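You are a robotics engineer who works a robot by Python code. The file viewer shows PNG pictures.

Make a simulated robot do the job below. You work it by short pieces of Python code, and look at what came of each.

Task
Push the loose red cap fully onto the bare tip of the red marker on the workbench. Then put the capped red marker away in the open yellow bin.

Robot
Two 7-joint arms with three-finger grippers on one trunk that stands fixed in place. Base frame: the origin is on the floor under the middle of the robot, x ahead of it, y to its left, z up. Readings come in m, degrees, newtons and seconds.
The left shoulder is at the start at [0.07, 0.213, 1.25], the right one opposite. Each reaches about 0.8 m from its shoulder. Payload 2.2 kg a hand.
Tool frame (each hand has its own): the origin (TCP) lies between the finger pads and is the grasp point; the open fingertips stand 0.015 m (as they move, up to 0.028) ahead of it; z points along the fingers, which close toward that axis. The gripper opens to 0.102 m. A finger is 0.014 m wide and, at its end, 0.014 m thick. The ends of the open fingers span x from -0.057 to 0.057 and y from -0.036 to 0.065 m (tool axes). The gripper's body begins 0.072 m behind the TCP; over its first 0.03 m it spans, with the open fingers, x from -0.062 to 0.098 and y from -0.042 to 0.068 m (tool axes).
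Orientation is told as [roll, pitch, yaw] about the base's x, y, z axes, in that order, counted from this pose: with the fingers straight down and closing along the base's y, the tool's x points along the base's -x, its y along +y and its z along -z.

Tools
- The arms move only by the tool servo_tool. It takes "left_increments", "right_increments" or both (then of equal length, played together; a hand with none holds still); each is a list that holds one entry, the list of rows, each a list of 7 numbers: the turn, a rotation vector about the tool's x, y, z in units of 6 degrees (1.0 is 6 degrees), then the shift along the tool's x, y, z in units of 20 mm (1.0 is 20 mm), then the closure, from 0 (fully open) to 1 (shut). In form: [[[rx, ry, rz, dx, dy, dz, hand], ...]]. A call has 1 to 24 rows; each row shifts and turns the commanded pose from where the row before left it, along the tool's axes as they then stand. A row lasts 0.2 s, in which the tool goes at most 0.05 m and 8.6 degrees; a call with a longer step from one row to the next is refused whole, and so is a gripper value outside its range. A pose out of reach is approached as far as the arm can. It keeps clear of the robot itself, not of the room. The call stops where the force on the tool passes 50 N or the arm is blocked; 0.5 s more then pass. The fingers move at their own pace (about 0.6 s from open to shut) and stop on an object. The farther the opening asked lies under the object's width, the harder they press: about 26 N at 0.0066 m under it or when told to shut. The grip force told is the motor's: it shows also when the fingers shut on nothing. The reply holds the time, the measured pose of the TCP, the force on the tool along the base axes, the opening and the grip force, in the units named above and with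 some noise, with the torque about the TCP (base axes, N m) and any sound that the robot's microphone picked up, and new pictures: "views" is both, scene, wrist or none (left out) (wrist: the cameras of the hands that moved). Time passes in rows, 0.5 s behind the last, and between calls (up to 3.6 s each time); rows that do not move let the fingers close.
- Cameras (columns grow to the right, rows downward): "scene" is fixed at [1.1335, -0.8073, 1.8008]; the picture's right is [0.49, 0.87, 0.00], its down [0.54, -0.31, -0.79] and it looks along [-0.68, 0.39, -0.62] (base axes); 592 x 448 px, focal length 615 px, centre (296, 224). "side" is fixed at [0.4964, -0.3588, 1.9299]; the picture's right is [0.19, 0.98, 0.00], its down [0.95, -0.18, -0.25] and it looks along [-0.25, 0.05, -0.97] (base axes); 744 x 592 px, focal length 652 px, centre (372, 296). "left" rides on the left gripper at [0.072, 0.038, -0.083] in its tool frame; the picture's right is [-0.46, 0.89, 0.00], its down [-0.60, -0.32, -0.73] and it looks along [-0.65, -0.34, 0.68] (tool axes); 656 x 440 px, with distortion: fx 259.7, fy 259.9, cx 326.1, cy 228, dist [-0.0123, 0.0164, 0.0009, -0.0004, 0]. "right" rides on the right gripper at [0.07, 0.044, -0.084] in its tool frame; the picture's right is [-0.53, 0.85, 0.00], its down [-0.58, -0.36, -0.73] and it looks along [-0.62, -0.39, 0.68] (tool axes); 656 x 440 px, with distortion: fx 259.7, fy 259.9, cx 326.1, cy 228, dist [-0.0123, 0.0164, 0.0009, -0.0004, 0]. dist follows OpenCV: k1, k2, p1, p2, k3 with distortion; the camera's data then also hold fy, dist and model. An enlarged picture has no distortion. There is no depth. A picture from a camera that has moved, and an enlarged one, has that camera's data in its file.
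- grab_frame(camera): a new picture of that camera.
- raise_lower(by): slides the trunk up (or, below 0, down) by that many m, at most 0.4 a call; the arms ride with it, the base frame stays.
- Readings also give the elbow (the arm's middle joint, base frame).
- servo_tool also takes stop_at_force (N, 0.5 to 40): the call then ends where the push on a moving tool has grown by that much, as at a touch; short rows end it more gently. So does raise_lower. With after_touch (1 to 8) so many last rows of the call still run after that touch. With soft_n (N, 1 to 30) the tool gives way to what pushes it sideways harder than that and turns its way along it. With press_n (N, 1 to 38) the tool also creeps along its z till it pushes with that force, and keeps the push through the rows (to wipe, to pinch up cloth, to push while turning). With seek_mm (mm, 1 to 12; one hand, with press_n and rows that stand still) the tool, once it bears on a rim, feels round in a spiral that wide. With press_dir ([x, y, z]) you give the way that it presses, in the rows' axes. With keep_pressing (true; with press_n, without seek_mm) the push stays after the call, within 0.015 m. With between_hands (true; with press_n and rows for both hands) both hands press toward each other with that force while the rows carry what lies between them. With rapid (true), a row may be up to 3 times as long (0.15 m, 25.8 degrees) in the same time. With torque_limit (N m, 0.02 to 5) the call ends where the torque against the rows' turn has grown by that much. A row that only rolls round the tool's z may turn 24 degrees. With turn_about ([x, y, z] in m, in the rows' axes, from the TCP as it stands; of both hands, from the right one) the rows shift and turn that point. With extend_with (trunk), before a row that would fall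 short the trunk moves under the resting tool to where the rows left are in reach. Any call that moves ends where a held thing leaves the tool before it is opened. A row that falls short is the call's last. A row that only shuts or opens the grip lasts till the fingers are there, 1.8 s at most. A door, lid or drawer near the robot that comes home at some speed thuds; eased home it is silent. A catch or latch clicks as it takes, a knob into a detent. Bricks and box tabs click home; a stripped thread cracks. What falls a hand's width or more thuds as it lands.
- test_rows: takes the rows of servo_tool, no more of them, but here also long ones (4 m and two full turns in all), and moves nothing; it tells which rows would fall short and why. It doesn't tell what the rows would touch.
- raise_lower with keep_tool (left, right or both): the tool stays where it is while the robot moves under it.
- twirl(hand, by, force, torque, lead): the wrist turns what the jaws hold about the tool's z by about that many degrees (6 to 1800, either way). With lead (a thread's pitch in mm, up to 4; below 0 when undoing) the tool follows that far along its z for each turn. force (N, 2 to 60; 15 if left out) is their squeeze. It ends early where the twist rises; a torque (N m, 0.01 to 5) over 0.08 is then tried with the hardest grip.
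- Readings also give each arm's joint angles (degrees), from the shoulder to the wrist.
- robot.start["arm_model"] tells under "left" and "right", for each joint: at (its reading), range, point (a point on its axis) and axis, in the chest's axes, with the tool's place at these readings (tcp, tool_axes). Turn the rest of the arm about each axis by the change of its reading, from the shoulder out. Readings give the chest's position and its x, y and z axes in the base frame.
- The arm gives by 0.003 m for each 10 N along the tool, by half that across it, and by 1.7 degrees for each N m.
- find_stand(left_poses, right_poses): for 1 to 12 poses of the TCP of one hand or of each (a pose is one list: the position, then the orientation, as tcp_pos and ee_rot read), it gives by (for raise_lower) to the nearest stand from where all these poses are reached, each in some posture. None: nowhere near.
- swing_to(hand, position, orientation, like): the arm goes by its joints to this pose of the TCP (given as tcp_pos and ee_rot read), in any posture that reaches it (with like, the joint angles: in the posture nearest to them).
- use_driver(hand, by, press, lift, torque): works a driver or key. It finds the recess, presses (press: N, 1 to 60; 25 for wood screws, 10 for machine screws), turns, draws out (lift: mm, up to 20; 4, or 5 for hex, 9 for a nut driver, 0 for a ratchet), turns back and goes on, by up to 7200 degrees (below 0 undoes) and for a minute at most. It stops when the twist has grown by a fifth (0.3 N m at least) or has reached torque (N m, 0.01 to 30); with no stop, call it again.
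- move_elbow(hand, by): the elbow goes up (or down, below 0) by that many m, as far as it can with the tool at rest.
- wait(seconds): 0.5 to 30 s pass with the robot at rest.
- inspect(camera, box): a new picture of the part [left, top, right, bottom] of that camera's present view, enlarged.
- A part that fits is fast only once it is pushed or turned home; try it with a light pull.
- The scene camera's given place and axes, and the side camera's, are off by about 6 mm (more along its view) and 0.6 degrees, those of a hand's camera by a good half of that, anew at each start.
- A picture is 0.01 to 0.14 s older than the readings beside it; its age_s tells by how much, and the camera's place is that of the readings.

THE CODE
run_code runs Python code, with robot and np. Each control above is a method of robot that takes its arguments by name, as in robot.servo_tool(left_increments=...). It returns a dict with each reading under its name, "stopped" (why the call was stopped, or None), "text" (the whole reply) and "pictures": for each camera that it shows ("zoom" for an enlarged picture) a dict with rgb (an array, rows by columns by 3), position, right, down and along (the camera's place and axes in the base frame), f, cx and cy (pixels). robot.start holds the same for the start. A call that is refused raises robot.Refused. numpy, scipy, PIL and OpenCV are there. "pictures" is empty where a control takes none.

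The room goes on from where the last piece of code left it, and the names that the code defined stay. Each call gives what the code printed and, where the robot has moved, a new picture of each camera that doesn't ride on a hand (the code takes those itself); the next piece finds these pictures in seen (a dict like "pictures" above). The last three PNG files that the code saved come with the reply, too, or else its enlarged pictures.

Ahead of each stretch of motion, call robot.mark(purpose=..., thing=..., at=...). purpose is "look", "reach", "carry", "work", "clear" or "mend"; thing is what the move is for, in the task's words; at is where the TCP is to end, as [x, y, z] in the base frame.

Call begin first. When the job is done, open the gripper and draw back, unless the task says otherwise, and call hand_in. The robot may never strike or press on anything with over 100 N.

Request:
begin()

```text
The code runs in /workdir/runs/start0.
time: 0.0
left_tcp_pos: [0.3494, -0.0043, 1.2586]
left_ee_rot: [-0.1, 0.1, 0.1]
left_contact_force: [-0.2, 0.2, -1.2]
left_ft_torque: [-0.01, 0.0, -0.02]
left_finger_gap: 0.1003
left_grasp_force: 0.0
left_joint angles: [117.0, 14.8, -76.6, 99.6, -59.9, 103.9, -88.2]
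left_elbow: [0.334, 0.2633, 1.3879]
right_tcp_pos: [0.2421, -0.3337, 1.2429]
right_ee_rot: [0.0, 0.0, 0.0]
right_contact_force: [0.1, -0.3, 0.6]
right_ft_torque: [0.02, 0.03, -0.02]
right_finger_gap: 0.0997
right_grasp_force: 0.1
right_joint angles: [31.9, 108.3, 9.2, 130.7, -48.6, 108.7, -136.1]
right_elbow: [0.0433, -0.4973, 1.3519]
trunk travel left (down, up): [-0.787, 0.153]
chest position: [-0.0001, -0.0006, 1.2498]
chest axes: [[1.0, -0.0002, 0.0], [0.0002, 1.0, 0.0], [0.0, 0.0, 1.0]]
at 0 s; pictures: scene, side
```

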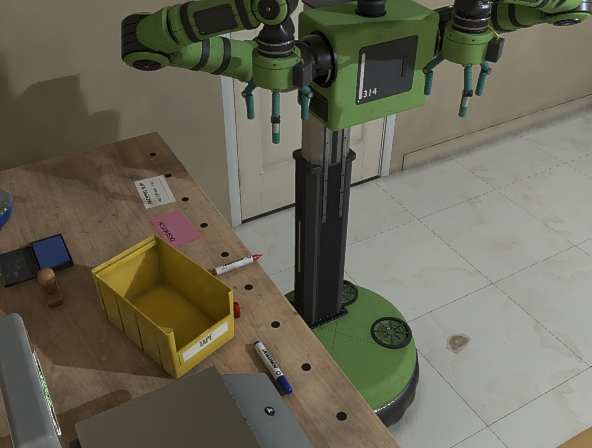

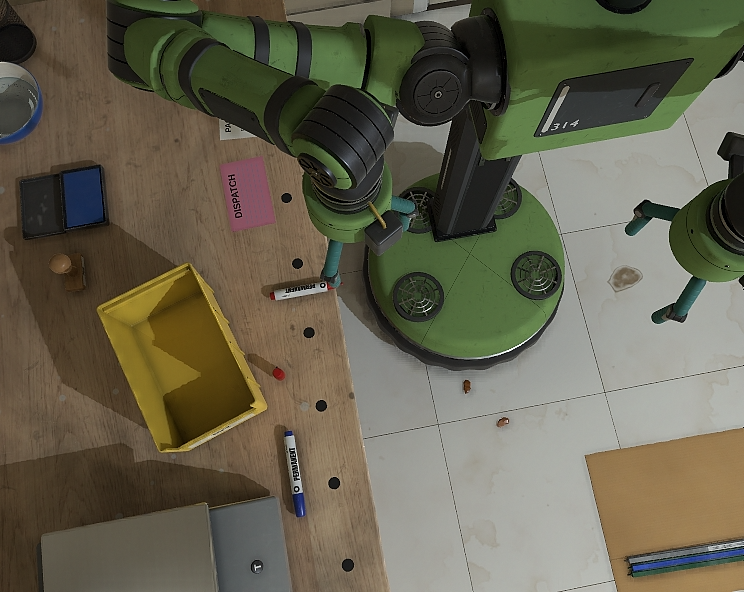

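```python
import numpy as np, cv2, json
from PIL import Image
print(robot.start.keys())
print(robot.start['arm_model'])
for k,p in robot.start['pictures'].items():
    print(k,{a:b for a,b in p.items() if a!='rgb'})
def save(p,name): Image.fromarray(np.asarray(p['rgb']).astype(np.uint8)).save(name)
r1=robot.inspect(camera='side',box=[240,260,364,400]); z1=r1['pictures']['zoom']; save(z1,'z1.png')
r2=robot.inspect(camera='scene',box=[190,235,290,335]); z2=r2['pictures']['zoom']; save(z2,'z2.png')
for z in (z1,z2): print({a:b for a,b in z.items() if a!='rgb'}, z['rgb'].shape)
print(r1['text'])
```

```text
dict_keys(['stopped', 'text', 'time', 'left_tcp_pos', 'left_ee_rot', 'left_contact_force', 'left_ft_torque', 'left_finger_gap', 'left_grasp_force', 'left_joint angles', 'left_elbow', 'right_tcp_pos', 'right_ee_rot', 'right_contact_force', 'right_ft_torque', 'right_finger_gap', 'right_grasp_force', 'right_joint angles', 'right_elbow', 'trunk travel left (down, up)', 'chest position', 'chest axes', 'pictures', 'arm_model'])
{'left': {'at': [116.96, 14.84, -76.56, 99.62, -59.93, 103.95, -88.15], 'range': [[-66.0, 170.0], [-23.0, 147.0], [-147.0, 147.0], [2.0, 144.0], [-164.0, 164.0], [-115.0, 115.0], [-172.0, 172.0]], 'point': [[0.07, 0.1462, 0.0], [0.07, 0.2133, 0.0], [0.148, 0.2365, 0.0397], [0.3332, 0.2635, 0.1414], [0.3556, 0.1799, 0.1769], [0.3501, -0.0037, 0.2228], [0.3501, -0.0038, 0.1678]], 'axis': [[0.0, -1.0, 0.0], [-0.4534, 0.0, 0.8913], [-0.8616, -0.2562, -0.4382], [0.494, -0.2246, -0.8399], [0.0289, 0.9697, -0.2424], [0.9996, -0.0299, -0.0006], [0.0006, 0.0014, 1.0]], 'slides': [False, False, False, False, False, False, False], 'tcp': [0.35, -0.004, 0.0093], 'tool_axes': [[-1.0, -0.0023, 0.0006], [-0.0023, 1.0, -0.0014], [-0.0006, -0.0014, -1.0]]}, 'right': {'at':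 [31.94, 108.29, 9.24, 130.7, -48.6, 108.67, -136.06], 'range': [[-66.0, 170.0], [-23.0, 147.0], [-147.0, 147.0], [2.0, 144.0], [-164.0, 164.0], [-115.0, 115.0], [-172.0, 172.0]], 'point': [[0.07, -0.1462, 0.0], [0.07, -0.2133, 0.0], [0.055, -0.2992, 0.0241], [0.0417, -0.4982, 0.099], [0.113, -0.4594, 0.1456], [0.2422, -0.3349, 0.2062], [0.2422, -0.3349, 0.1512]], 'axis': [[0.0, -1.0, 0.0], [-0.8486, 0.0, -0.529], [-0.166, -0.9495, 0.2663], [-0.632, 0.3098, 0.7104], [0.6822, 0.6574, 0.3202], [-0.6938, 0.7201, -0.0003], [0.0003, -0.0002, -1.0]], 'slides': [False, False, False, False, False, False, False], 'tcp': [0.2422, -0.335, -0.0073], 'tool_axes': [[-1.0, 0.0001, -0.0003], [0.0001, 1.0, -0.0002], [0.0003, -0.0002, -1.0]]}}
scene {'position': array([ 1.1335, -0.8073,  1.8008]), 'right': array([0.4927, 0.8702, 0.    ]), 'down': array([ 0.5391, -0.3052, -0.785 ]), 'along': array([-0.6831,  0.3867, -0.6195]), 'f': 615.4, 'cx': 296.0, 'cy': 224.0, 'age_s': 0.053}
right {'position': array([ 0.1723, -0.2917,  1.3271]), 'right': array([ 0.5351,  0.8447, -0.0016]), 'down': array([ 0.5777, -0.3646,  0.7303]), 'along': array([ 0.6163, -0.3918, -0.6831]), 'f': 259.7, 'cx': 326.1, 'cy': 228.0, 'fy': 259.9, 'dist': array([-0.0123,  0.0164,  0.0009, -0.0004,  0.    ]), 'model': 'radial', 'age_s': 0.047}
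left {'position': array([0.2776, 0.0342, 1.3427]), 'right': array([ 0.4629,  0.8864, -0.0029]), 'down': array([ 0.6064, -0.3142,  0.7304]), 'along': array([ 0.6465, -0.3398, -0.683 ]), 'f': 259.7, 'cx': 326.1, 'cy': 228.0, 'fy': 259.9, 'dist': array([-0.0123,  0.0164,  0.0009, -0.0004,  0.    ]), 'model': 'radial', 'age_s': 0.052}
side {'position': array([ 0.4964, -0.3588,  1.9299]), 'right': array([0.1861, 0.9825, 0.    ]), 'down': array([ 0.9503, -0.18  , -0.254 ]), 'along': array([-0.2496,  0.0473, -0.9672]), 'f': 651.6, 'cx': 372.0, 'cy': 296.0, 'age_s': 0.024}
{'position': array([ 0.4964, -0.3588,  1.9299]), 'right': array([0.1861, 0.9825, 0.    ]), 'down': array([ 0.9503, -0.18  , -0.254 ]), 'along': array([-0.2496,  0.0473, -0.9672]), 'f': 2755.2, 'cx': 668.0, 'cy': 152.2, 'age_s': 0.024} (592, 744, 3)
{'position': array([ 1.1335, -0.8073,  1.8008]), 'right': array([0.4927, 0.8702, 0.    ]), 'down': array([ 0.5391, -0.3052, -0.785 ]), 'along': array([-0.6831,  0.3867, -0.6195]), 'f': 2757.1, 'cx': 546.9, 'cy': -49.3, 'age_s': 0.053} (448, 592, 3)
4.23 times; it has an f, cx and cy of its own
at 0 s; pictures: z1.png, z2.png
```

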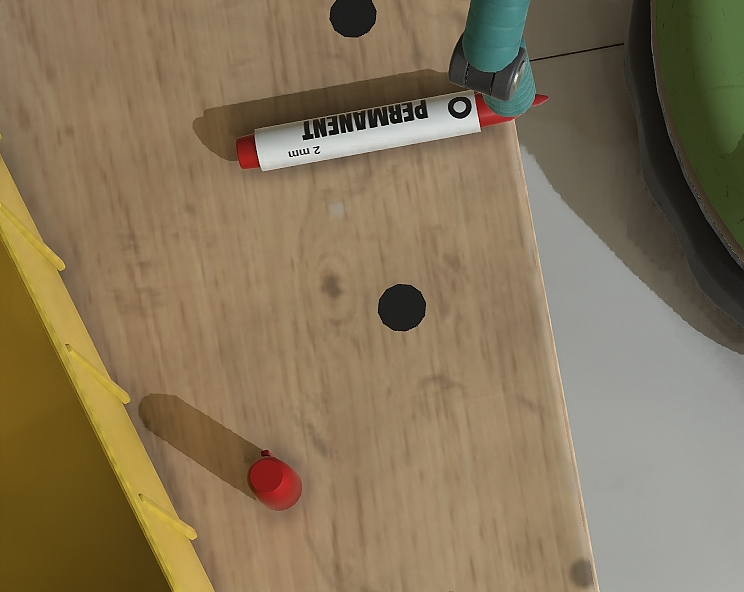

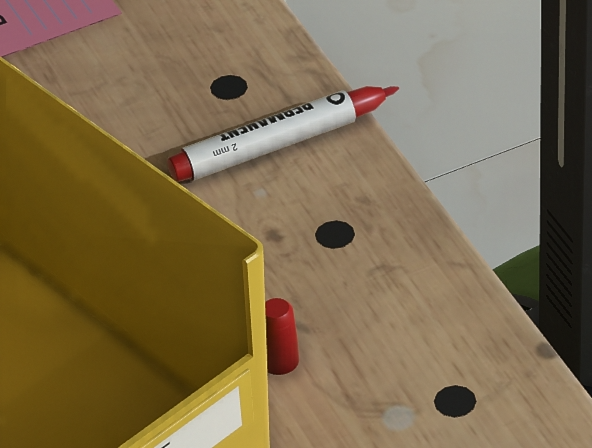

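```python
def ray(p,u,v):
    if 'dist' in p:
        K=np.array([[p['f'],0,p['cx']],[0,p.get('fy',p['f']),p['cy']],[0,0,1.]])
        x,y=cv2.undistortPoints(np.array([[[u,v]]],float),K,np.asarray(p['dist'],float))[0,0]
    else:
        x,y=(u-p['cx'])/p['f'],(v-p['cy'])/p['f']
    d=np.asarray(p['right'])*x+np.asarray(p['down'])*y+np.asarray(p['along'])
    return np.asarray(p['position'],float),d/np.linalg.norm(d)
def tri(*rs):
    A=np.zeros((3,3));b=np.zeros(3)
    for o,d in rs:
        M=np.eye(3)-np.outer(d,d);A+=M;b+=M@o
    x=np.linalg.solve(A,b)
    return x,[float(np.linalg.norm((np.eye(3)-np.outer(d,d))@(x-o))) for o,d in rs]
def onz(r,z):
    o,d=r;return o+d*(z-o[2])/d[2]
def proj(p,X):
    d=np.asarray(X,float)-p['position'];c=np.array([d@p['right'],d@p['down'],d@p['along']])
    if 'dist' in p:
        K=np.array([[p['f'],0,p['cx']],[0,p.get('fy',p['f']),p['cy']],[0,0,1.]])
        return cv2.projectPoints(c[None],np.zeros(3),np.zeros(3),K,np.asarray(p['dist'],float))[0][0,0]
    return np.array([p['cx']+p['f']*c[0]/c[2],p['cy']+p['f']*c[1]/c[2]])
np.set_printoptions(precision=4,suppress=True)
for n,a,b in [('tip',(549,98),(399,88)),('hole1',(353,16),(229,87)),('hole2',(402,307),(335,234)),('captop',(266,473),(277,307)),('tail',(238,153),(172,168)),('shoulder',(478,111),(353,103))]:
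    print(n,tri(ray(z1,*a),ray(z2,*b)))
save(robot.start['pictures']['right'],'r.png')
r=robot.inspect(camera='side',box=[225,325,325,410]); z3=r['pictures']['zoom']; save(z3,'z3.png')
r=robot.inspect(camera='side',box=[235,420,355,530]); z4=r['pictures']['zoom']; save(z4,'z4.png')
```

```text
tip (array([ 0.1949, -0.3545,  0.8915]), [0.005725606257536851, 0.0057256062575368255])
hole1 (array([ 0.1447, -0.4252,  0.8841]), [0.005874171863691384, 0.005874171863691305])
hole2 (array([ 0.2648, -0.4249,  0.8829]), [0.0055183522559449786, 0.005518352255944935])
captop (array([ 0.3247, -0.4819,  0.9159]), [0.004831010207545321, 0.004831010207545301])
tail (array([ 0.1945, -0.4774,  0.8925]), [0.005679811029708821, 0.005679811029708838])
shoulder (array([ 0.1964, -0.3818,  0.8946]), [0.004731802984822489, 0.004731802984822348])
at 0 s; pictures: r.png, z3.png, z4.png
```

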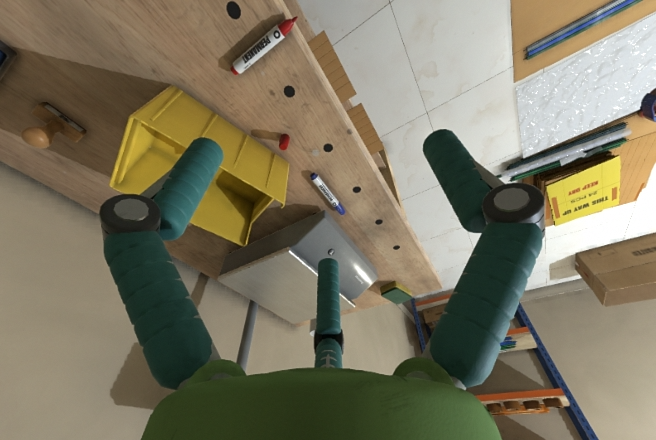

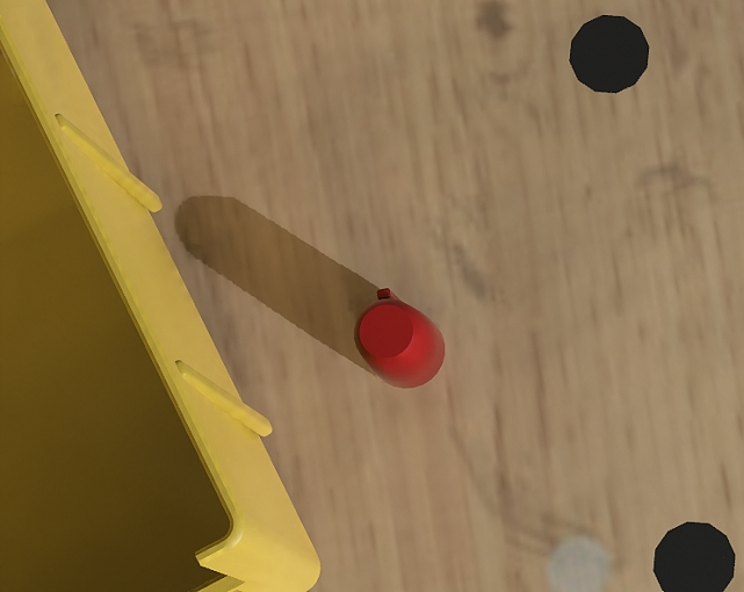

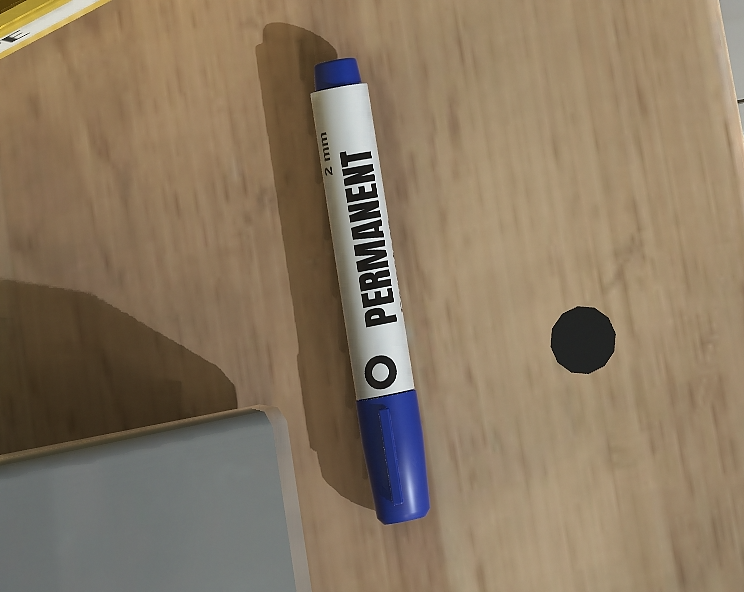

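```python
r=robot.inspect(camera='scene',box=[225,55,335,150]); z5=r['pictures']['zoom']; save(z5,'z5.png')
r=robot.inspect(camera='scene',box=[405,25,525,125]); z6=r['pictures']['zoom']; save(z6,'z6.png')
r=robot.inspect(camera='side',box=[610,180,744,335]); z7=r['pictures']['zoom']; save(z7,'z7.png')
```

```text
at 0 s; pictures: z5.png, z6.png, z7.png
```

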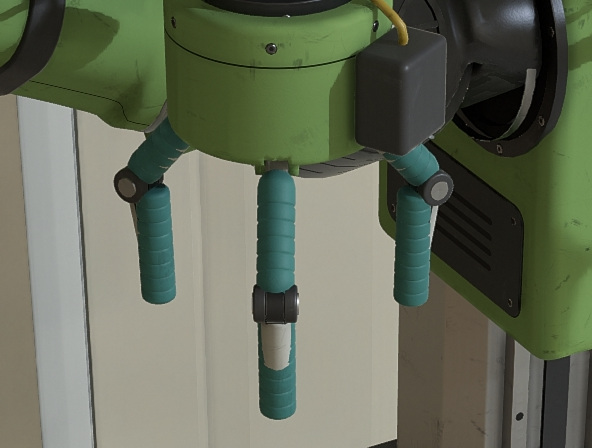

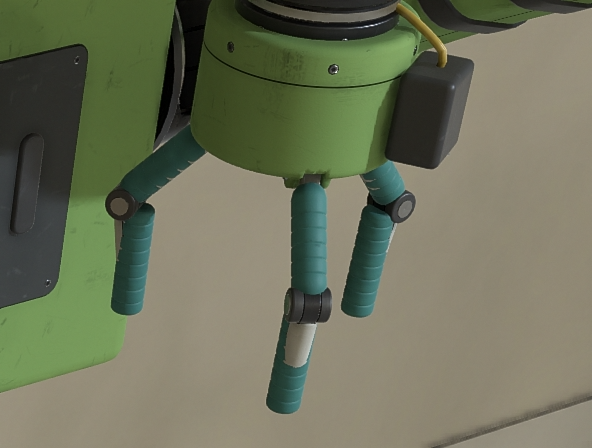

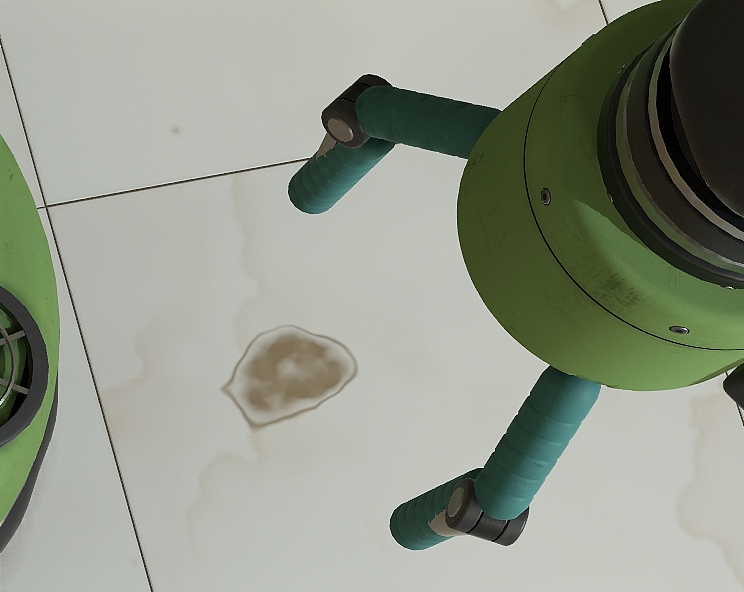

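```python
r=robot.inspect(camera='scene',box=[70,225,270,385]); z8=r['pictures']['zoom']; save(z8,'z8.png')
r=robot.inspect(camera='side',box=[80,250,340,460]); z9=r['pictures']['zoom']; save(z9,'z9.png')
r=robot.inspect(camera='right',box=[150,0,400,168]); z10=r['pictures']['zoom']; save(z10,'z10.png')
```

```text
at 0 s; pictures: z8.png, z9.png, z10.png
```

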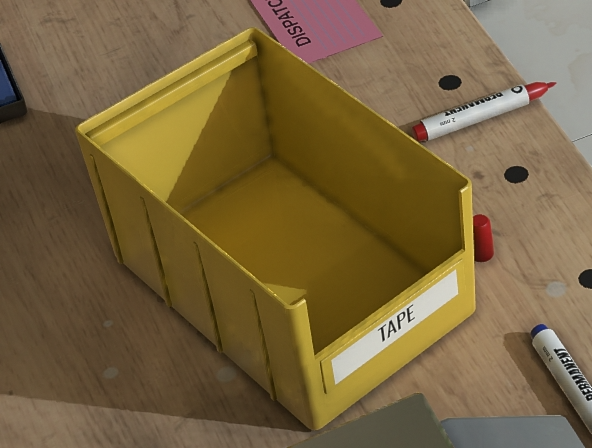

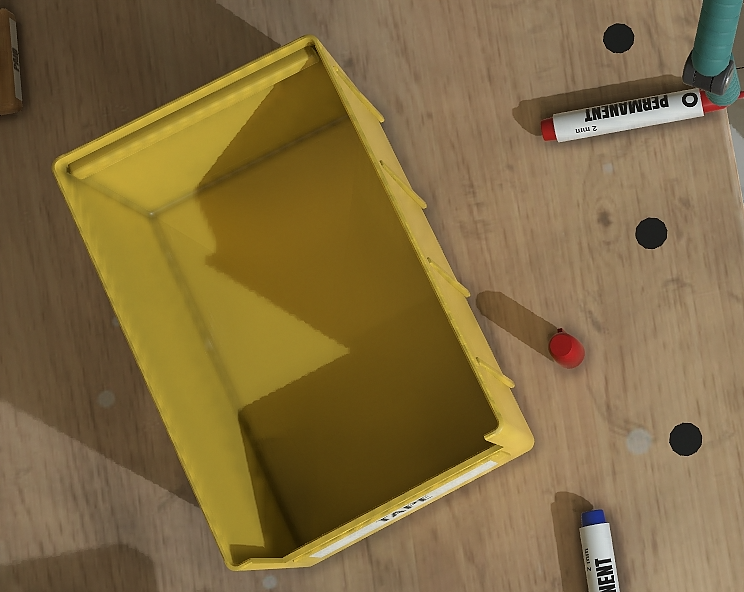

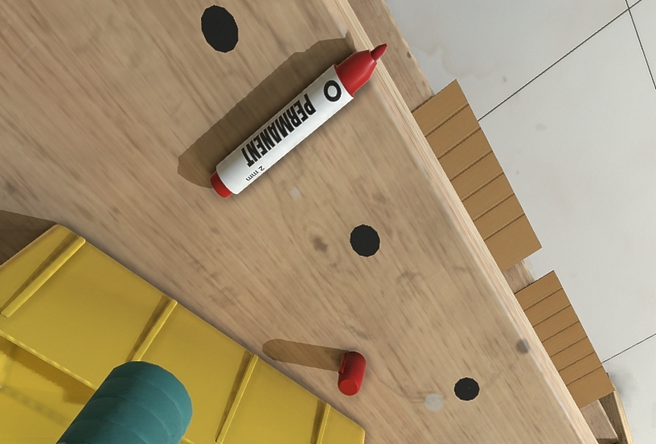

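```python
from scipy.spatial.transform import Rotation as Rot, Slerp
from scipy.optimize import least_squares
from scipy import ndimage as ndi
R0=np.diag([-1.,1,-1])
def Rof(rpy): return Rot.from_euler('xyz',rpy,degrees=True).as_matrix()@R0
def rpyof(R): return Rot.from_matrix(R@R0).as_euler('xyz',degrees=True)
def dark(p,u,v,w=45,th=60):
    im=np.asarray(p['rgb']).astype(float).max(2)
    m=im<th; lab,n=ndi.label(m); l=lab[int(v),int(u)]
    assert l>0
    ys,xs=np.nonzero(ndi.binary_fill_holes(lab==l)); return (xs.mean()+.5,ys.mean()+.5)
S=robot.start; sc=S['pictures']['scene']; sd=S['pictures']['side']; rc=S['pictures']['right']; lc=S['pictures']['left']
obs=[] # name, cam, pic, uv, sigma px
def add(n,c,p,uv,s=1.5): obs.append((n,c,p,uv,s))
add('h1','side',z9,dark(z9,619,38),.7);add('h2','side',z9,dark(z9,651,233),.7);add('h3','side',z9,dark(z9,685,439),.7)
add('h4','side',z4,dark(z4,583,340),1)
add('h1','scene',z2,dark(z2,229,87),1);add('h2','scene',z2,dark(z2,335,234),1);add('h3','scene',z2,dark(z2,455,401),1)
add('h4','scene',sc,dark(sc,305,367),.5);add('h5','scene',sc,dark(sc,341,415),.5);add('h5','side',sd,dark(sd,348,565),.5)
add('h0','scene',sc,dark(sc,204,225),.5);add('h0','side',sd,dark(sd,286,198),.5)
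add('h1','right',z10,dark(z10,220,29),.7);add('h2','right',z10,dark(z10,365,241),.7);add('h3','right',z10,dark(z10,467,389),.7)
add('h4','right',rc,dark(rc,357,189),.5);add('h5','right',rc,dark(rc,379,222),.5)
add('tip','side',z1,(549,98));add('tip','scene',z2,(399,88));add('tip','right',z10,(386,44.5),1)
add('captop','side',z3,(386,330));add('captop','scene',z2,(277,307));add('captop','right',z10,(347,388),1.5)
add('bA','side',z9,(313,38),3);add('bA','scene',z8,(253,29),3);add('bA','right',z10,(60,225),3)
add('bB','side',z9,(55,162),3);add('bB','scene',z8,(77,128),3)
add('bC','side',z9,(499,428),3);add('bC','scene',z8,(470,181),3)
add('bD','side',z9,(230,570),3);add('bD','scene',z8,(292,308),3)
known={}
def fing(hand,rd,i,z=0.015):
    R=Rof(rd[hand+'_ee_rot']);rr=rd[hand+'_finger_gap']/2+.007;a=np.radians([90,210,330][i])
    return np.array(rd[hand+'_tcp_pos'])+R@np.array([rr*np.cos(a),rr*np.sin(a),z])
for h in ('left','right'):
    for i in range(3):
        known[h+str(i)]=fing(h,S,i); print(h,i,known[h+str(i)],proj(z5 if h=='right' else z6,known[h+str(i)]),proj(z7 if h=='left' else z1,known[h+str(i)]),proj(S['pictures'][h],known[h+str(i)]))
save(lc,'l.png')
r=robot.inspect(camera='right',box=[150,110,510,300]); z11=r['pictures']['zoom']; save(z11,'z11.png')
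print([proj(z11,known['right%d'%i]) for i in range(3)])
```

```text
left 0 [0.3493 0.0528 1.2435] [361.5381 328.5083] [626.203  306.2835] [446.1132 144.3082]
left 1 [ 0.3989 -0.0328  1.2436] [289.2674 422.6684] [391.8454 524.3992] [321.5521 262.1843]
left 2 [ 0.2999 -0.033   1.2437] [136.4693 327.328 ] [292.3    200.1147] [205.1894 135.0485]
right 0 [ 0.2421 -0.2768  1.2279] [427.1272 318.509 ] [ 790.5297 -136.1372] [449.4914 135.4474]
right 1 [ 0.2913 -0.3621  1.2279] [298.9806 427.9996] [511.6345  91.9324] [332.818  261.8894]
right 2 [ 0.1929 -0.3621  1.2279] [182.7652 317.4971] [ 449.8183 -247.7694] [210.1845 144.3446]
[array([545.6248,  95.0688]), array([332.7157, 325.4514]), array([109.3216, 111.4401])]
at 0 s; pictures: l.png, z11.png
```

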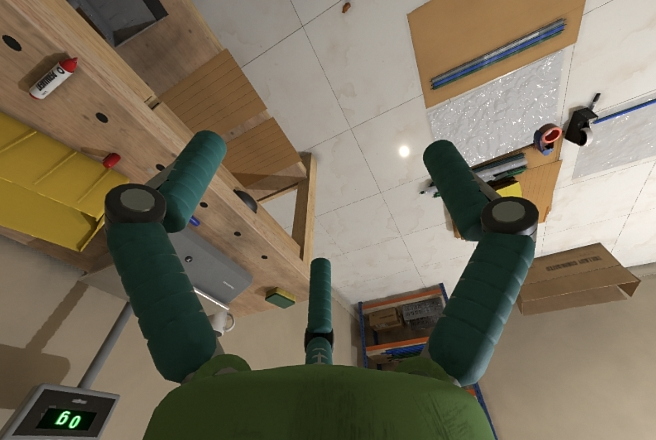

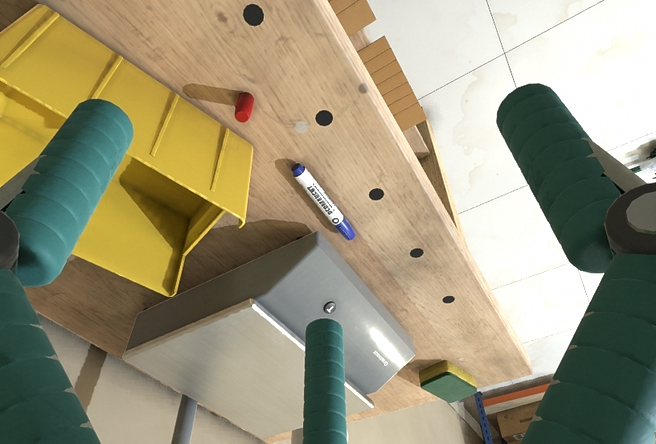

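```python
r=robot.inspect(camera='left',box=[150,110,510,300]); z12=r['pictures']['zoom']
r=robot.inspect(camera='left',box=[0,20,270,200]); z13=r['pictures']['zoom']; save(z13,'z13.png')
def tealness(p):
    im=cv2.GaussianBlur(np.asarray(p['rgb']).astype(np.float32),(0,0),0.7); R,G,B=im[...,0],im[...,1],im[...,2]
    return (np.minimum(G,B*1.15)-R)/(G+R+20)
def contour(mask):
    m=cv2.resize(mask.astype(np.float32),None,fx=4,fy=4,interpolation=cv2.INTER_LINEAR)>0
    cs,_=cv2.findContours(m.astype(np.uint8),cv2.RETR_EXTERNAL,cv2.CHAIN_APPROX_NONE)
    return [ (c[:,0,:]+.5)/4 for c in cs if len(c)>150]
def rays(p,uv):
    uv=np.asarray(uv,float).reshape(-1,2)
    if 'dist' in p:
        K=np.array([[p['f'],0,p['cx']],[0,p.get('fy',p['f']),p['cy']],[0,0,1.]])
        xy=cv2.undistortPoints(uv[:,None,:],K,np.asarray(p['dist'],float))[:,0]
    else: xy=(uv-[p['cx'],p['cy']])/p['f']
    c=np.c_[xy,np.ones(len(xy))]; return c/np.linalg.norm(c,axis=1)[:,None]
def Rc(p):
    M=np.array([p['right'],p['down'],p['along']]).T; U,_,V=np.linalg.svd(M); return U@V
def edgepts(p,c,rad,th=0.10):
    pts=np.vstack(contour(tealness(p)-th)); pts=pts[np.linalg.norm(pts-c,axis=1)<rad]
    return pts[::max(1,len(pts)//40)]
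sil=[('right',z11,'right',0,(528,110),65),('right',z11,'right',1,(324,327),70),('right',z11,'right',2,(102,124),65),
     ('left',z12,'left',0,(527,128),60),('left',z12,'left',1,(310,327),70),('left',z12,'left',2,(108,110),65),
     ('scene',z5,'right',0,(412,298),55),('scene',z5,'right',1,(278,412),40),('scene',z5,'right',2,(158,296),55),
     ('scene',z6,'left',0,(358,310),50),('scene',z6,'left',1,(283,408),40),('scene',z6,'left',2,(127,310),50),
     ('side',z7,'left',1,(410,528),32),('side',z7,'left',2,(308,194),35)]
silp=[edgepts(s[1],s[4],s[5]) for s in sil]
ims={}
for s,pts in zip(sil,silp):
    im=ims.setdefault(id(s[1]),np.asarray(s[1]['rgb']).astype(np.uint8).copy())
    for q in pts: cv2.circle(im,(int(q[0]),int(q[1])),1,(255,0,0),-1)
L=[cv2.resize(i,(656,440)) for i in ims.values()]
Image.fromarray(np.vstack([np.hstack(L[:2]),np.hstack(L[2:4]),np.hstack([L[4],L[4]])])).save('e.png')
```

```text
at 0 s; pictures: z13.png, e.png
```

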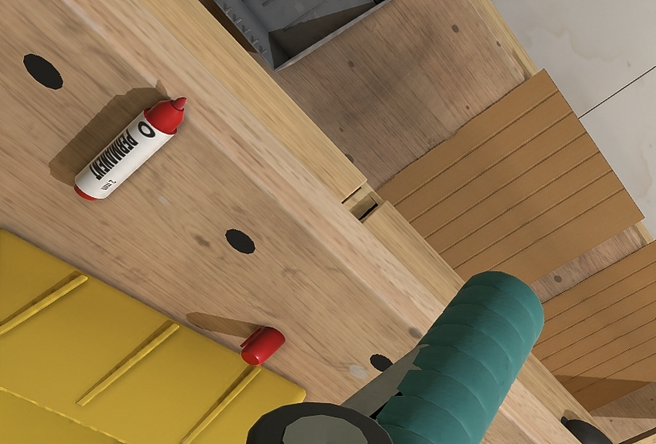

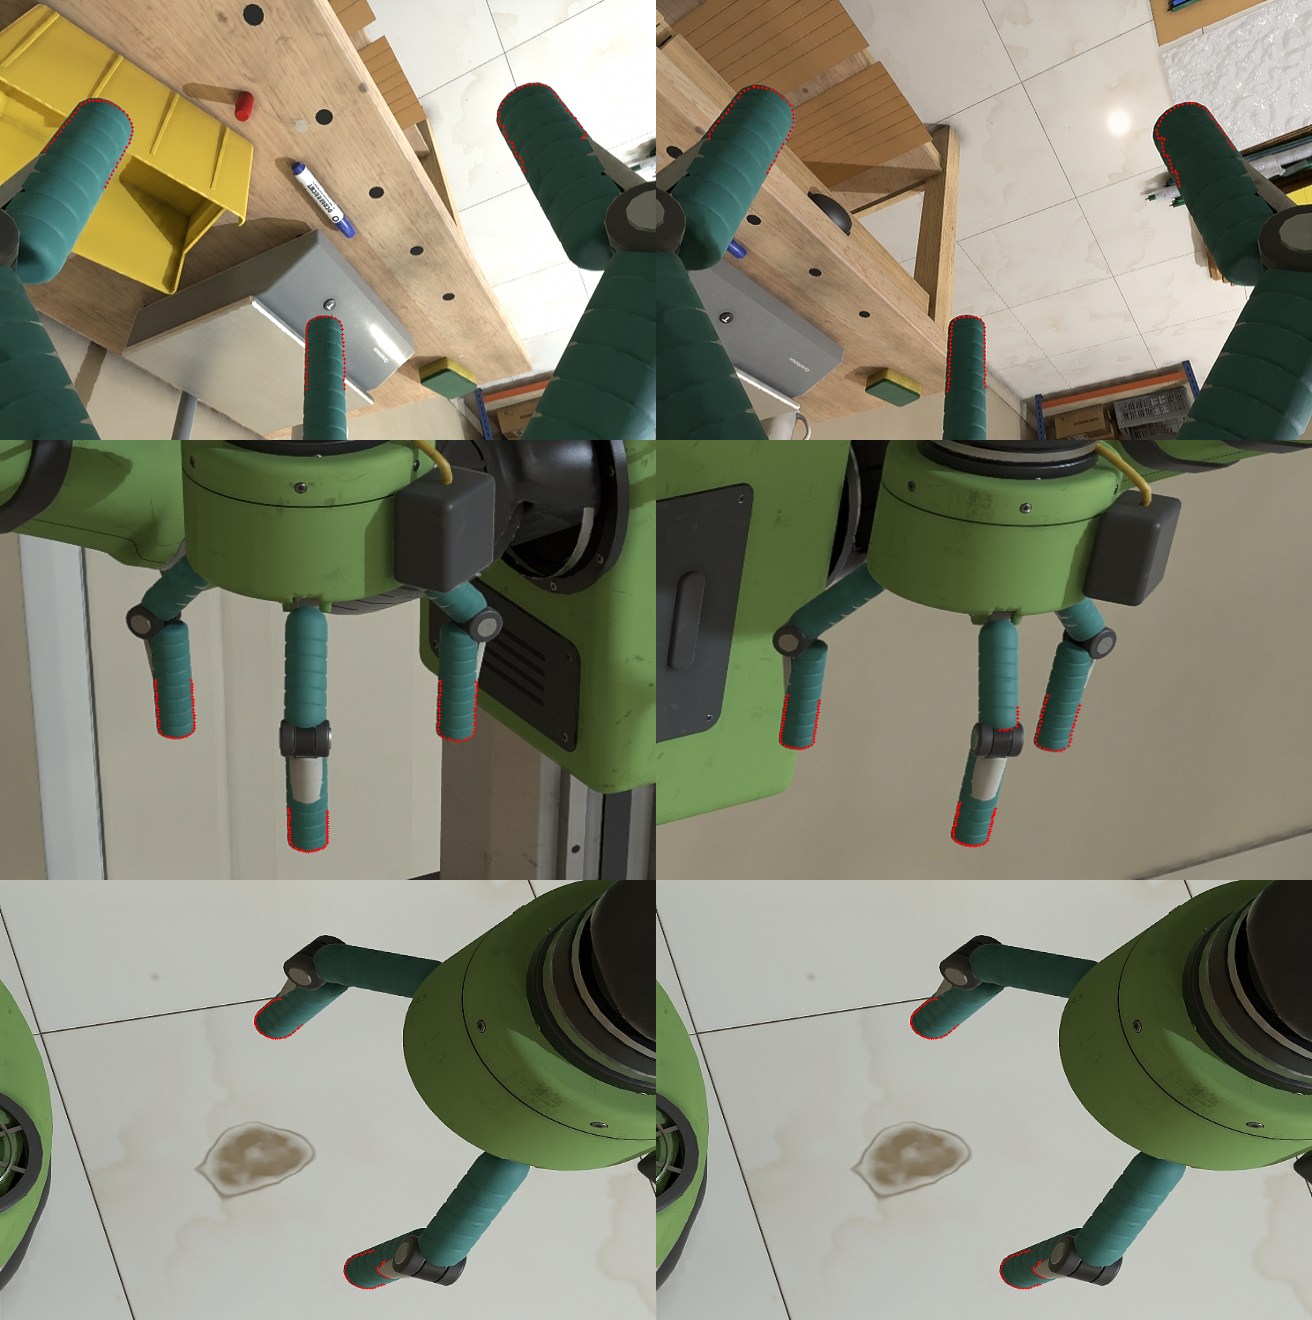

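```python
add('h1','left',z13,dark(z13,43,72),.7);add('h2','left',z13,dark(z13,240,241),.7);add('tip','left',z13,(185.5,97.5),1);add('captop','left',z13,(252,359),1.5)
add('h5','left',z12,dark(z12,98,219,th=70),.7);add('h6','left',z12,dark(z12,159,274,th=70),.7);add('h7','left',z12,dark(z12,208,317,th=70),.7)
add('h4','right',z11,dark(z11,376,194,th=80),.7);add('h5','right',z11,dark(z11,416,253,th=80),.7);add('h6','right',z11,dark(z11,448,299,th=80),.7)
for o in obs[-6:]: print(o[0],o[1],onz(ray(o[2],*o[3]),.883))
```

```text
h5 left [ 0.5083 -0.4154  0.883 ]
h6 left [ 0.6247 -0.415   0.883 ]
h7 left [ 0.7414 -0.4147  0.883 ]
h4 right [ 0.5063 -0.4253  0.883 ]
h5 right [ 0.6238 -0.4257  0.883 ]
h6 right [ 0.7415 -0.426   0.883 ]
at 0 s; pictures: none, as the robot has not moved
```

```python
for i,n in zip((-6,-5,-4),('h4','h5','h6')): obs[i]=(n,)+obs[i][1:]
cams=['scene','side','left','right']
def campose(p,e):
    R=Rc(p); return np.asarray(p['position'],float)+R@e[:3], R@Rot.from_rotvec(e[3:]).as_matrix()
def minsdf(o,D,sdf,t0,w=0.06):
    lo=np.full(len(D),t0-w);hi=lo+2*w
    for _ in range(26):
        a=lo+(hi-lo)*.382;b=lo+(hi-lo)*.618
        m=sdf(o+D*a[:,None])<sdf(o+D*b[:,None]); hi=np.where(m,b,hi);lo=np.where(m,lo,a)
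    return sdf(o+D*((lo+hi)/2)[:,None])
def fsdf(r,f):
    def s(P):
        q=np.c_[np.hypot(P[:,0],P[:,1])-(r-f),P[:,2]+f]
        return np.linalg.norm(np.maximum(q,0),axis=1)+np.minimum(q.max(1),0)-f
    return s
sils=[(s[0],s[1],s[2],s[3],S,rays(s[1],pts)) for s,pts in zip(sil,silp)]
def solve():
    global E,PT
    names=sorted({o[0] for o in obs}); 
    X0=np.array([tri(*[ray(o[2],*o[3]) for o in obs if o[0]==n])[0] for n in names])
    od=[rays(o[2],o[3])[0] for o in obs]
    def res(x,show=False):
        e={c:x[6*i:6*i+6] for i,c in enumerate(cams)}; g=x[24:28]; X=dict(zip(names,x[28:].reshape(-1,3)));out=[]
        for c in cams:
            k=1 if c in('scene','side') else .55
            out+=list(e[c][:3]/(np.array([.005,.005,.008])*k))+list(e[c][3:]/np.radians(.45*k))
        out+=[(g[0]-.007)/.0003,(g[1]-.003)/.002,(g[2]-.015)/.001,g[3]/.001]
        for o,d in zip(obs,od):
            t,R=campose(o[2],e[o[1]]);c=R.T@(X[o[0]]-t); rr=(c[:2]/c[2]-d[:2]/d[2])*o[2]['f']
            out+=list(rr/o[4])
            if show and np.linalg.norm(rr)>1.5*o[4]: print(o[0],o[1],rr.round(1))
        hz=np.array([X[n][2] for n in names if n[0]=='h']); out+=list((hz-hz.mean())/.0002)
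        for c,p,h,i,rd,D in sils:
            t,R=campose(p,e[c]);Rt=Rof(rd[h+'_ee_rot']);a=np.radians([90,210,330][i])
            F=fing(h,rd,i,g[2])+Rt@np.array([np.cos(a),np.sin(a),0])*g[3]
            o=Rt.T@(t-F); v=minsdf(o,D@R.T@Rt,fsdf(g[0],g[1]),np.linalg.norm(o))
            out+=list(v/(.0004 if c==h else .0012))
            if show: print(c,h,i,'med abs mm',round(np.median(abs(v))*1e3,2))
        return np.array(out)
    s=least_squares(res,np.r_[np.zeros(24),.007,.003,.015,0,X0.ravel()],loss='soft_l1',x_scale=.001,max_nfev=40,diff_step=None)
    res(s.x,True)
    E={c:s.x[6*i:6*i+6] for i,c in enumerate(cams)};PT=dict(zip(names,s.x[28:].reshape(-1,3)))
    for c in cams: print(c,E[c][:3]*1e3,np.degrees(E[c][3:]))
    print(s.x[24:28])
    for n in names: print(n,PT[n])
solve()
```

```text
bA side [22.6 -0.8]
bA scene [ 1.  47.9]
bA right [-85.7   2.7]
captop left [-2.3  0.3]
right right 0 med abs mm 0.12
right right 1 med abs mm 0.11
right right 2 med abs mm 0.11
left left 0 med abs mm 0.16
left left 1 med abs mm 0.16
left left 2 med abs mm 0.1
scene right 0 med abs mm 0.29
scene right 1 med abs mm 0.11
scene right 2 med abs mm 0.13
scene left 0 med abs mm 0.19
scene left 1 med abs mm 0.08
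scene left 2 med abs mm 0.17
side left 1 med abs mm 0.17
side left 2 med abs mm 0.14
scene [ 1.1783 -1.5862 16.6632] [-0.2972  0.3237 -0.1227]
side [-1.0496 -1.7235  9.5747] [-0.1567 -0.0369 -0.0406]
left [ 0.2804 -1.2113 -8.5204] [-0.1282 -0.0226 -0.0171]
right [ 2.5137 -0.5707 -6.3869] [ 0.1049  0.0481 -0.0931]
[0.0064 0.0023 0.015  0.0008]
bA [ 0.1395 -0.5725  0.944 ]
bB [ 0.2013 -0.7088  1.0045]
bC [ 0.3783 -0.5033  1.0078]
bD [ 0.4217 -0.6408  1.0065]
captop [ 0.328  -0.4783  0.914 ]
h0 [ 0.0283 -0.4214  0.8799]
h1 [ 0.1484 -0.4214  0.88  ]
h2 [ 0.2681 -0.4215  0.88  ]
h3 [ 0.3879 -0.4215  0.88  ]
h4 [ 0.5076 -0.4215  0.8799]
h5 [ 0.6269 -0.4217  0.8799]
h6 [ 0.7456 -0.4216  0.8799]
tip [ 0.1983 -0.3516  0.8878]
at 0 s; pictures: none, as the robot has not moved
```

```python
obs[:]=[o for o in obs if not(o[0]=='bA' and o[1]=='right')]
solve()
def cray(c,p,u,v):
    t,R=campose(p,E[c]);return t,R@rays(p,(u,v))[0]
def cproj(c,p,X):
    t,R=campose(p,E[c]);q=dict(p);q.update(position=t,right=R[:,0],down=R[:,1],along=R[:,2]);return proj(q,X)
zb=PT['h2'][2]
print('red marker')
for uv in [(238,153),(256,129),(262,170),(475,91),(481,132),(549,98)]: print(uv,onz(cray('side',z1,*uv),zb+.008))
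print('blue')
for uv in [(335,61),(311,94),(367,85),(356,401),(416,391),(404,519)]: print(uv,onz(cray('side',z4,*uv),zb+.008))
print('cap')
for uv,z in [((407,350),0),((445,350),0),((407,388),0),((386,330),.034),((360,330),.034),((412,330),.034),((384,293),.03),((384,288),.03)]: print(uv,onz(cray('side',z3,*uv),zb+z))
print('bin bottom')
for uv,z in [((535,447),0),((515,386),0),((469,294),0),((426,206),0),((384,120),0),((152,214),.003)]: print(uv,onz(cray('side',z9,*uv),zb+z))
```

```text
captop left [-2.3  0.3]
right right 0 med abs mm 0.12
right right 1 med abs mm 0.11
right right 2 med abs mm 0.1
left left 0 med abs mm 0.17
left left 1 med abs mm 0.16
left left 2 med abs mm 0.11
scene right 0 med abs mm 0.29
scene right 1 med abs mm 0.1
scene right 2 med abs mm 0.11
scene left 0 med abs mm 0.19
scene left 1 med abs mm 0.08
scene left 2 med abs mm 0.17
side left 1 med abs mm 0.18
side left 2 med abs mm 0.13
scene [ 1.2203 -1.4297 16.7001] [-0.289   0.3211 -0.1194]
side [-1.1668 -1.4938  9.395 ] [-0.1443 -0.0338 -0.0534]
left [ 0.2888 -1.2425 -8.5094] [-0.1367 -0.0261 -0.0228]
right [ 2.5078 -0.6107 -6.3697] [ 0.094   0.0505 -0.0895]
[0.0064 0.0023 0.015  0.0008]
bA [ 0.1594 -0.5713  1.0041]
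bB [ 0.2015 -0.7089  1.0047]
bC [ 0.3784 -0.5033  1.0079]
bD [ 0.4219 -0.6408  1.0066]
captop [ 0.3281 -0.4783  0.9141]
h0 [ 0.0283 -0.4215  0.88  ]
h1 [ 0.1484 -0.4215  0.88  ]
h2 [ 0.2682 -0.4215  0.8801]
h3 [ 0.3879 -0.4216  0.8801]
h4 [ 0.5076 -0.4215  0.88  ]
h5 [ 0.627  -0.4217  0.88  ]
h6 [ 0.7457 -0.4216  0.88  ]
tip [ 0.1984 -0.3516  0.8878]
red marker
(238, 153) [ 0.1979 -0.4736  0.8881]
(256, 129) [ 0.1897 -0.4654  0.8881]
(262, 170) [ 0.2063 -0.4655  0.8881]
(475, 91) [ 0.1903 -0.3792  0.8881]
(481, 132) [ 0.207  -0.3797  0.8881]
(549, 98) [ 0.1984 -0.3514  0.8881]
blue
(335, 61) [ 0.4179 -0.4782  0.8881]
(311, 94) [ 0.4258 -0.4864  0.8881]
(367, 85) [ 0.4263 -0.4702  0.8881]
(356, 401) [ 0.5119 -0.4868  0.8881]
(416, 391) [ 0.5124 -0.4697  0.8881]
(404, 519) [ 0.5457 -0.4785  0.8881]
cap
(407, 350) [ 0.3279 -0.4784  0.8801]
(445, 350) [ 0.3296 -0.4698  0.8801]
(407, 388) [ 0.3366 -0.4797  0.8801]
(386, 330) [ 0.328  -0.4784  0.9141]
(360, 330) [ 0.327  -0.4841  0.9141]
(412, 330) [ 0.3291 -0.4727  0.9141]
(384, 293) [ 0.3191 -0.4781  0.9101]
(384, 288) [ 0.318  -0.4779  0.9101]
bin bottom
(535, 447) [ 0.3765 -0.5053  0.8801]
(515, 386) [ 0.3406 -0.5114  0.8801]
(469, 294) [ 0.2838 -0.5298  0.8801]
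(426, 206) [ 0.2281 -0.5472  0.8801]
(384, 120) [ 0.1723 -0.5647  0.8801]
(152, 214) [ 0.2042 -0.7027  0.8831]
at 0 s; pictures: none, as the robot has not moved
```

```python
def Rz(a): return Rot.from_euler('z',a,degrees=True).as_matrix()
def Rx(a): return Rot.from_euler('x',a,degrees=True).as_matrix()
def Rax(ax,a): ax=np.asarray(ax,float); return Rot.from_rotvec(ax/np.linalg.norm(ax)*np.radians(a)).as_matrix()
def down(psi): return Rz(psi)@R0
def pose(rd,h): return np.array(rd[h+'_tcp_pos'],float),Rof(rd[h+'_ee_rot'])
def torows(P,R,C):
    rows=[]
    for i in range(1,len(P)):
        rv=Rot.from_matrix(R[i-1].T@R[i]).as_rotvec(degrees=True)/6; dp=R[i-1].T@(P[i]-P[i-1])/.02
        rows.append([float(x) for x in (*rv,*dp,np.clip(C[i],0,1))])
    return rows
def lin(wps,n):
    P=[wps[0][0]];R=[wps[0][1]]
    for (p0,r0),(p1,r1),k in zip(wps[:-1],wps[1:],n):
        rv=Rot.from_matrix(r0.T@r1).as_rotvec()
        for j in range(1,k+1):
            P.append(np.array(p0)+(np.array(p1)-np.array(p0))*j/k);R.append(r0@Rot.from_rotvec(rv*j/k).as_matrix())
    return P,R
A=np.array
nb=A([-.297,.955,0]); tb=A([.955,.297,0])
Rcap=Rax(tb,-7)@down(-103); print(Rcap[:,2])
for psi in (30,-30):
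    w=[pose(S,'right'),(A([.198,-.404,.97]),down(psi)),(A([.198,-.404,.91]),down(psi)),(A([.2,-.40,.97]),down(psi)),(A([.29,-.3,1.08]),down(psi-85)),(A([.35,-.15,1.12]),down(psi-170)),(A([.35,-.16,1.16]),down(psi-170)),(A([.325,-.47,1.0]),Rcap),(A([.328,-.475,.917]),Rcap),(A([.325,-.47,.96]),Rcap),(A([.37,-.26,1.10]),Rz(10)@Rx(90)@down(-103)),(A([.36,-.20,1.10]),Rz(10)@Rx(90)@down(-103))]
    P,R=lin(w,[3,1,1,3,3,1,3,1,1,3,1])
    print(psi,robot.test_rows(right_increments=[torows(P,R,[0]*len(P))])['text'])
RL=Rz(10)@Rx(-90)@down(0)
P,R=lin([pose(S,'left'),(A([.33,-.02,1.10]),RL),(A([.34,-.09,1.10]),RL)],[8,2])
print(RL,robot.test_rows(left_increments=[torows(P,R,[0]*len(P))])['text'])
```

```text
[ 0.0362 -0.1164 -0.9925]
30 right hand would fall short: row 2, 3, 4, 5, 6, 7, 8 (row 2: joint 4 at its end (1 is at the shoulder); short by 0.069 m and 7.0 degrees; another posture of the arm reaches the last pose; with extend_with the robot looks for a place from which the rows are in reach)
-30 right hand would fall short: row 2, 3, 4, 5, 6, 7, 8 (row 2: joint 4 at its end (1 is at the shoulder); short by 0.069 m and 7.0 degrees; another posture of the arm reaches the last pose; with extend_with the robot looks for a place from which the rows are in reach)
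[[-0.9848 -0.      0.1736]
 [-0.1736  0.     -0.9848]
 [ 0.     -1.     -0.    ]] every row is in reach
at 0 s; pictures: scene, side
```

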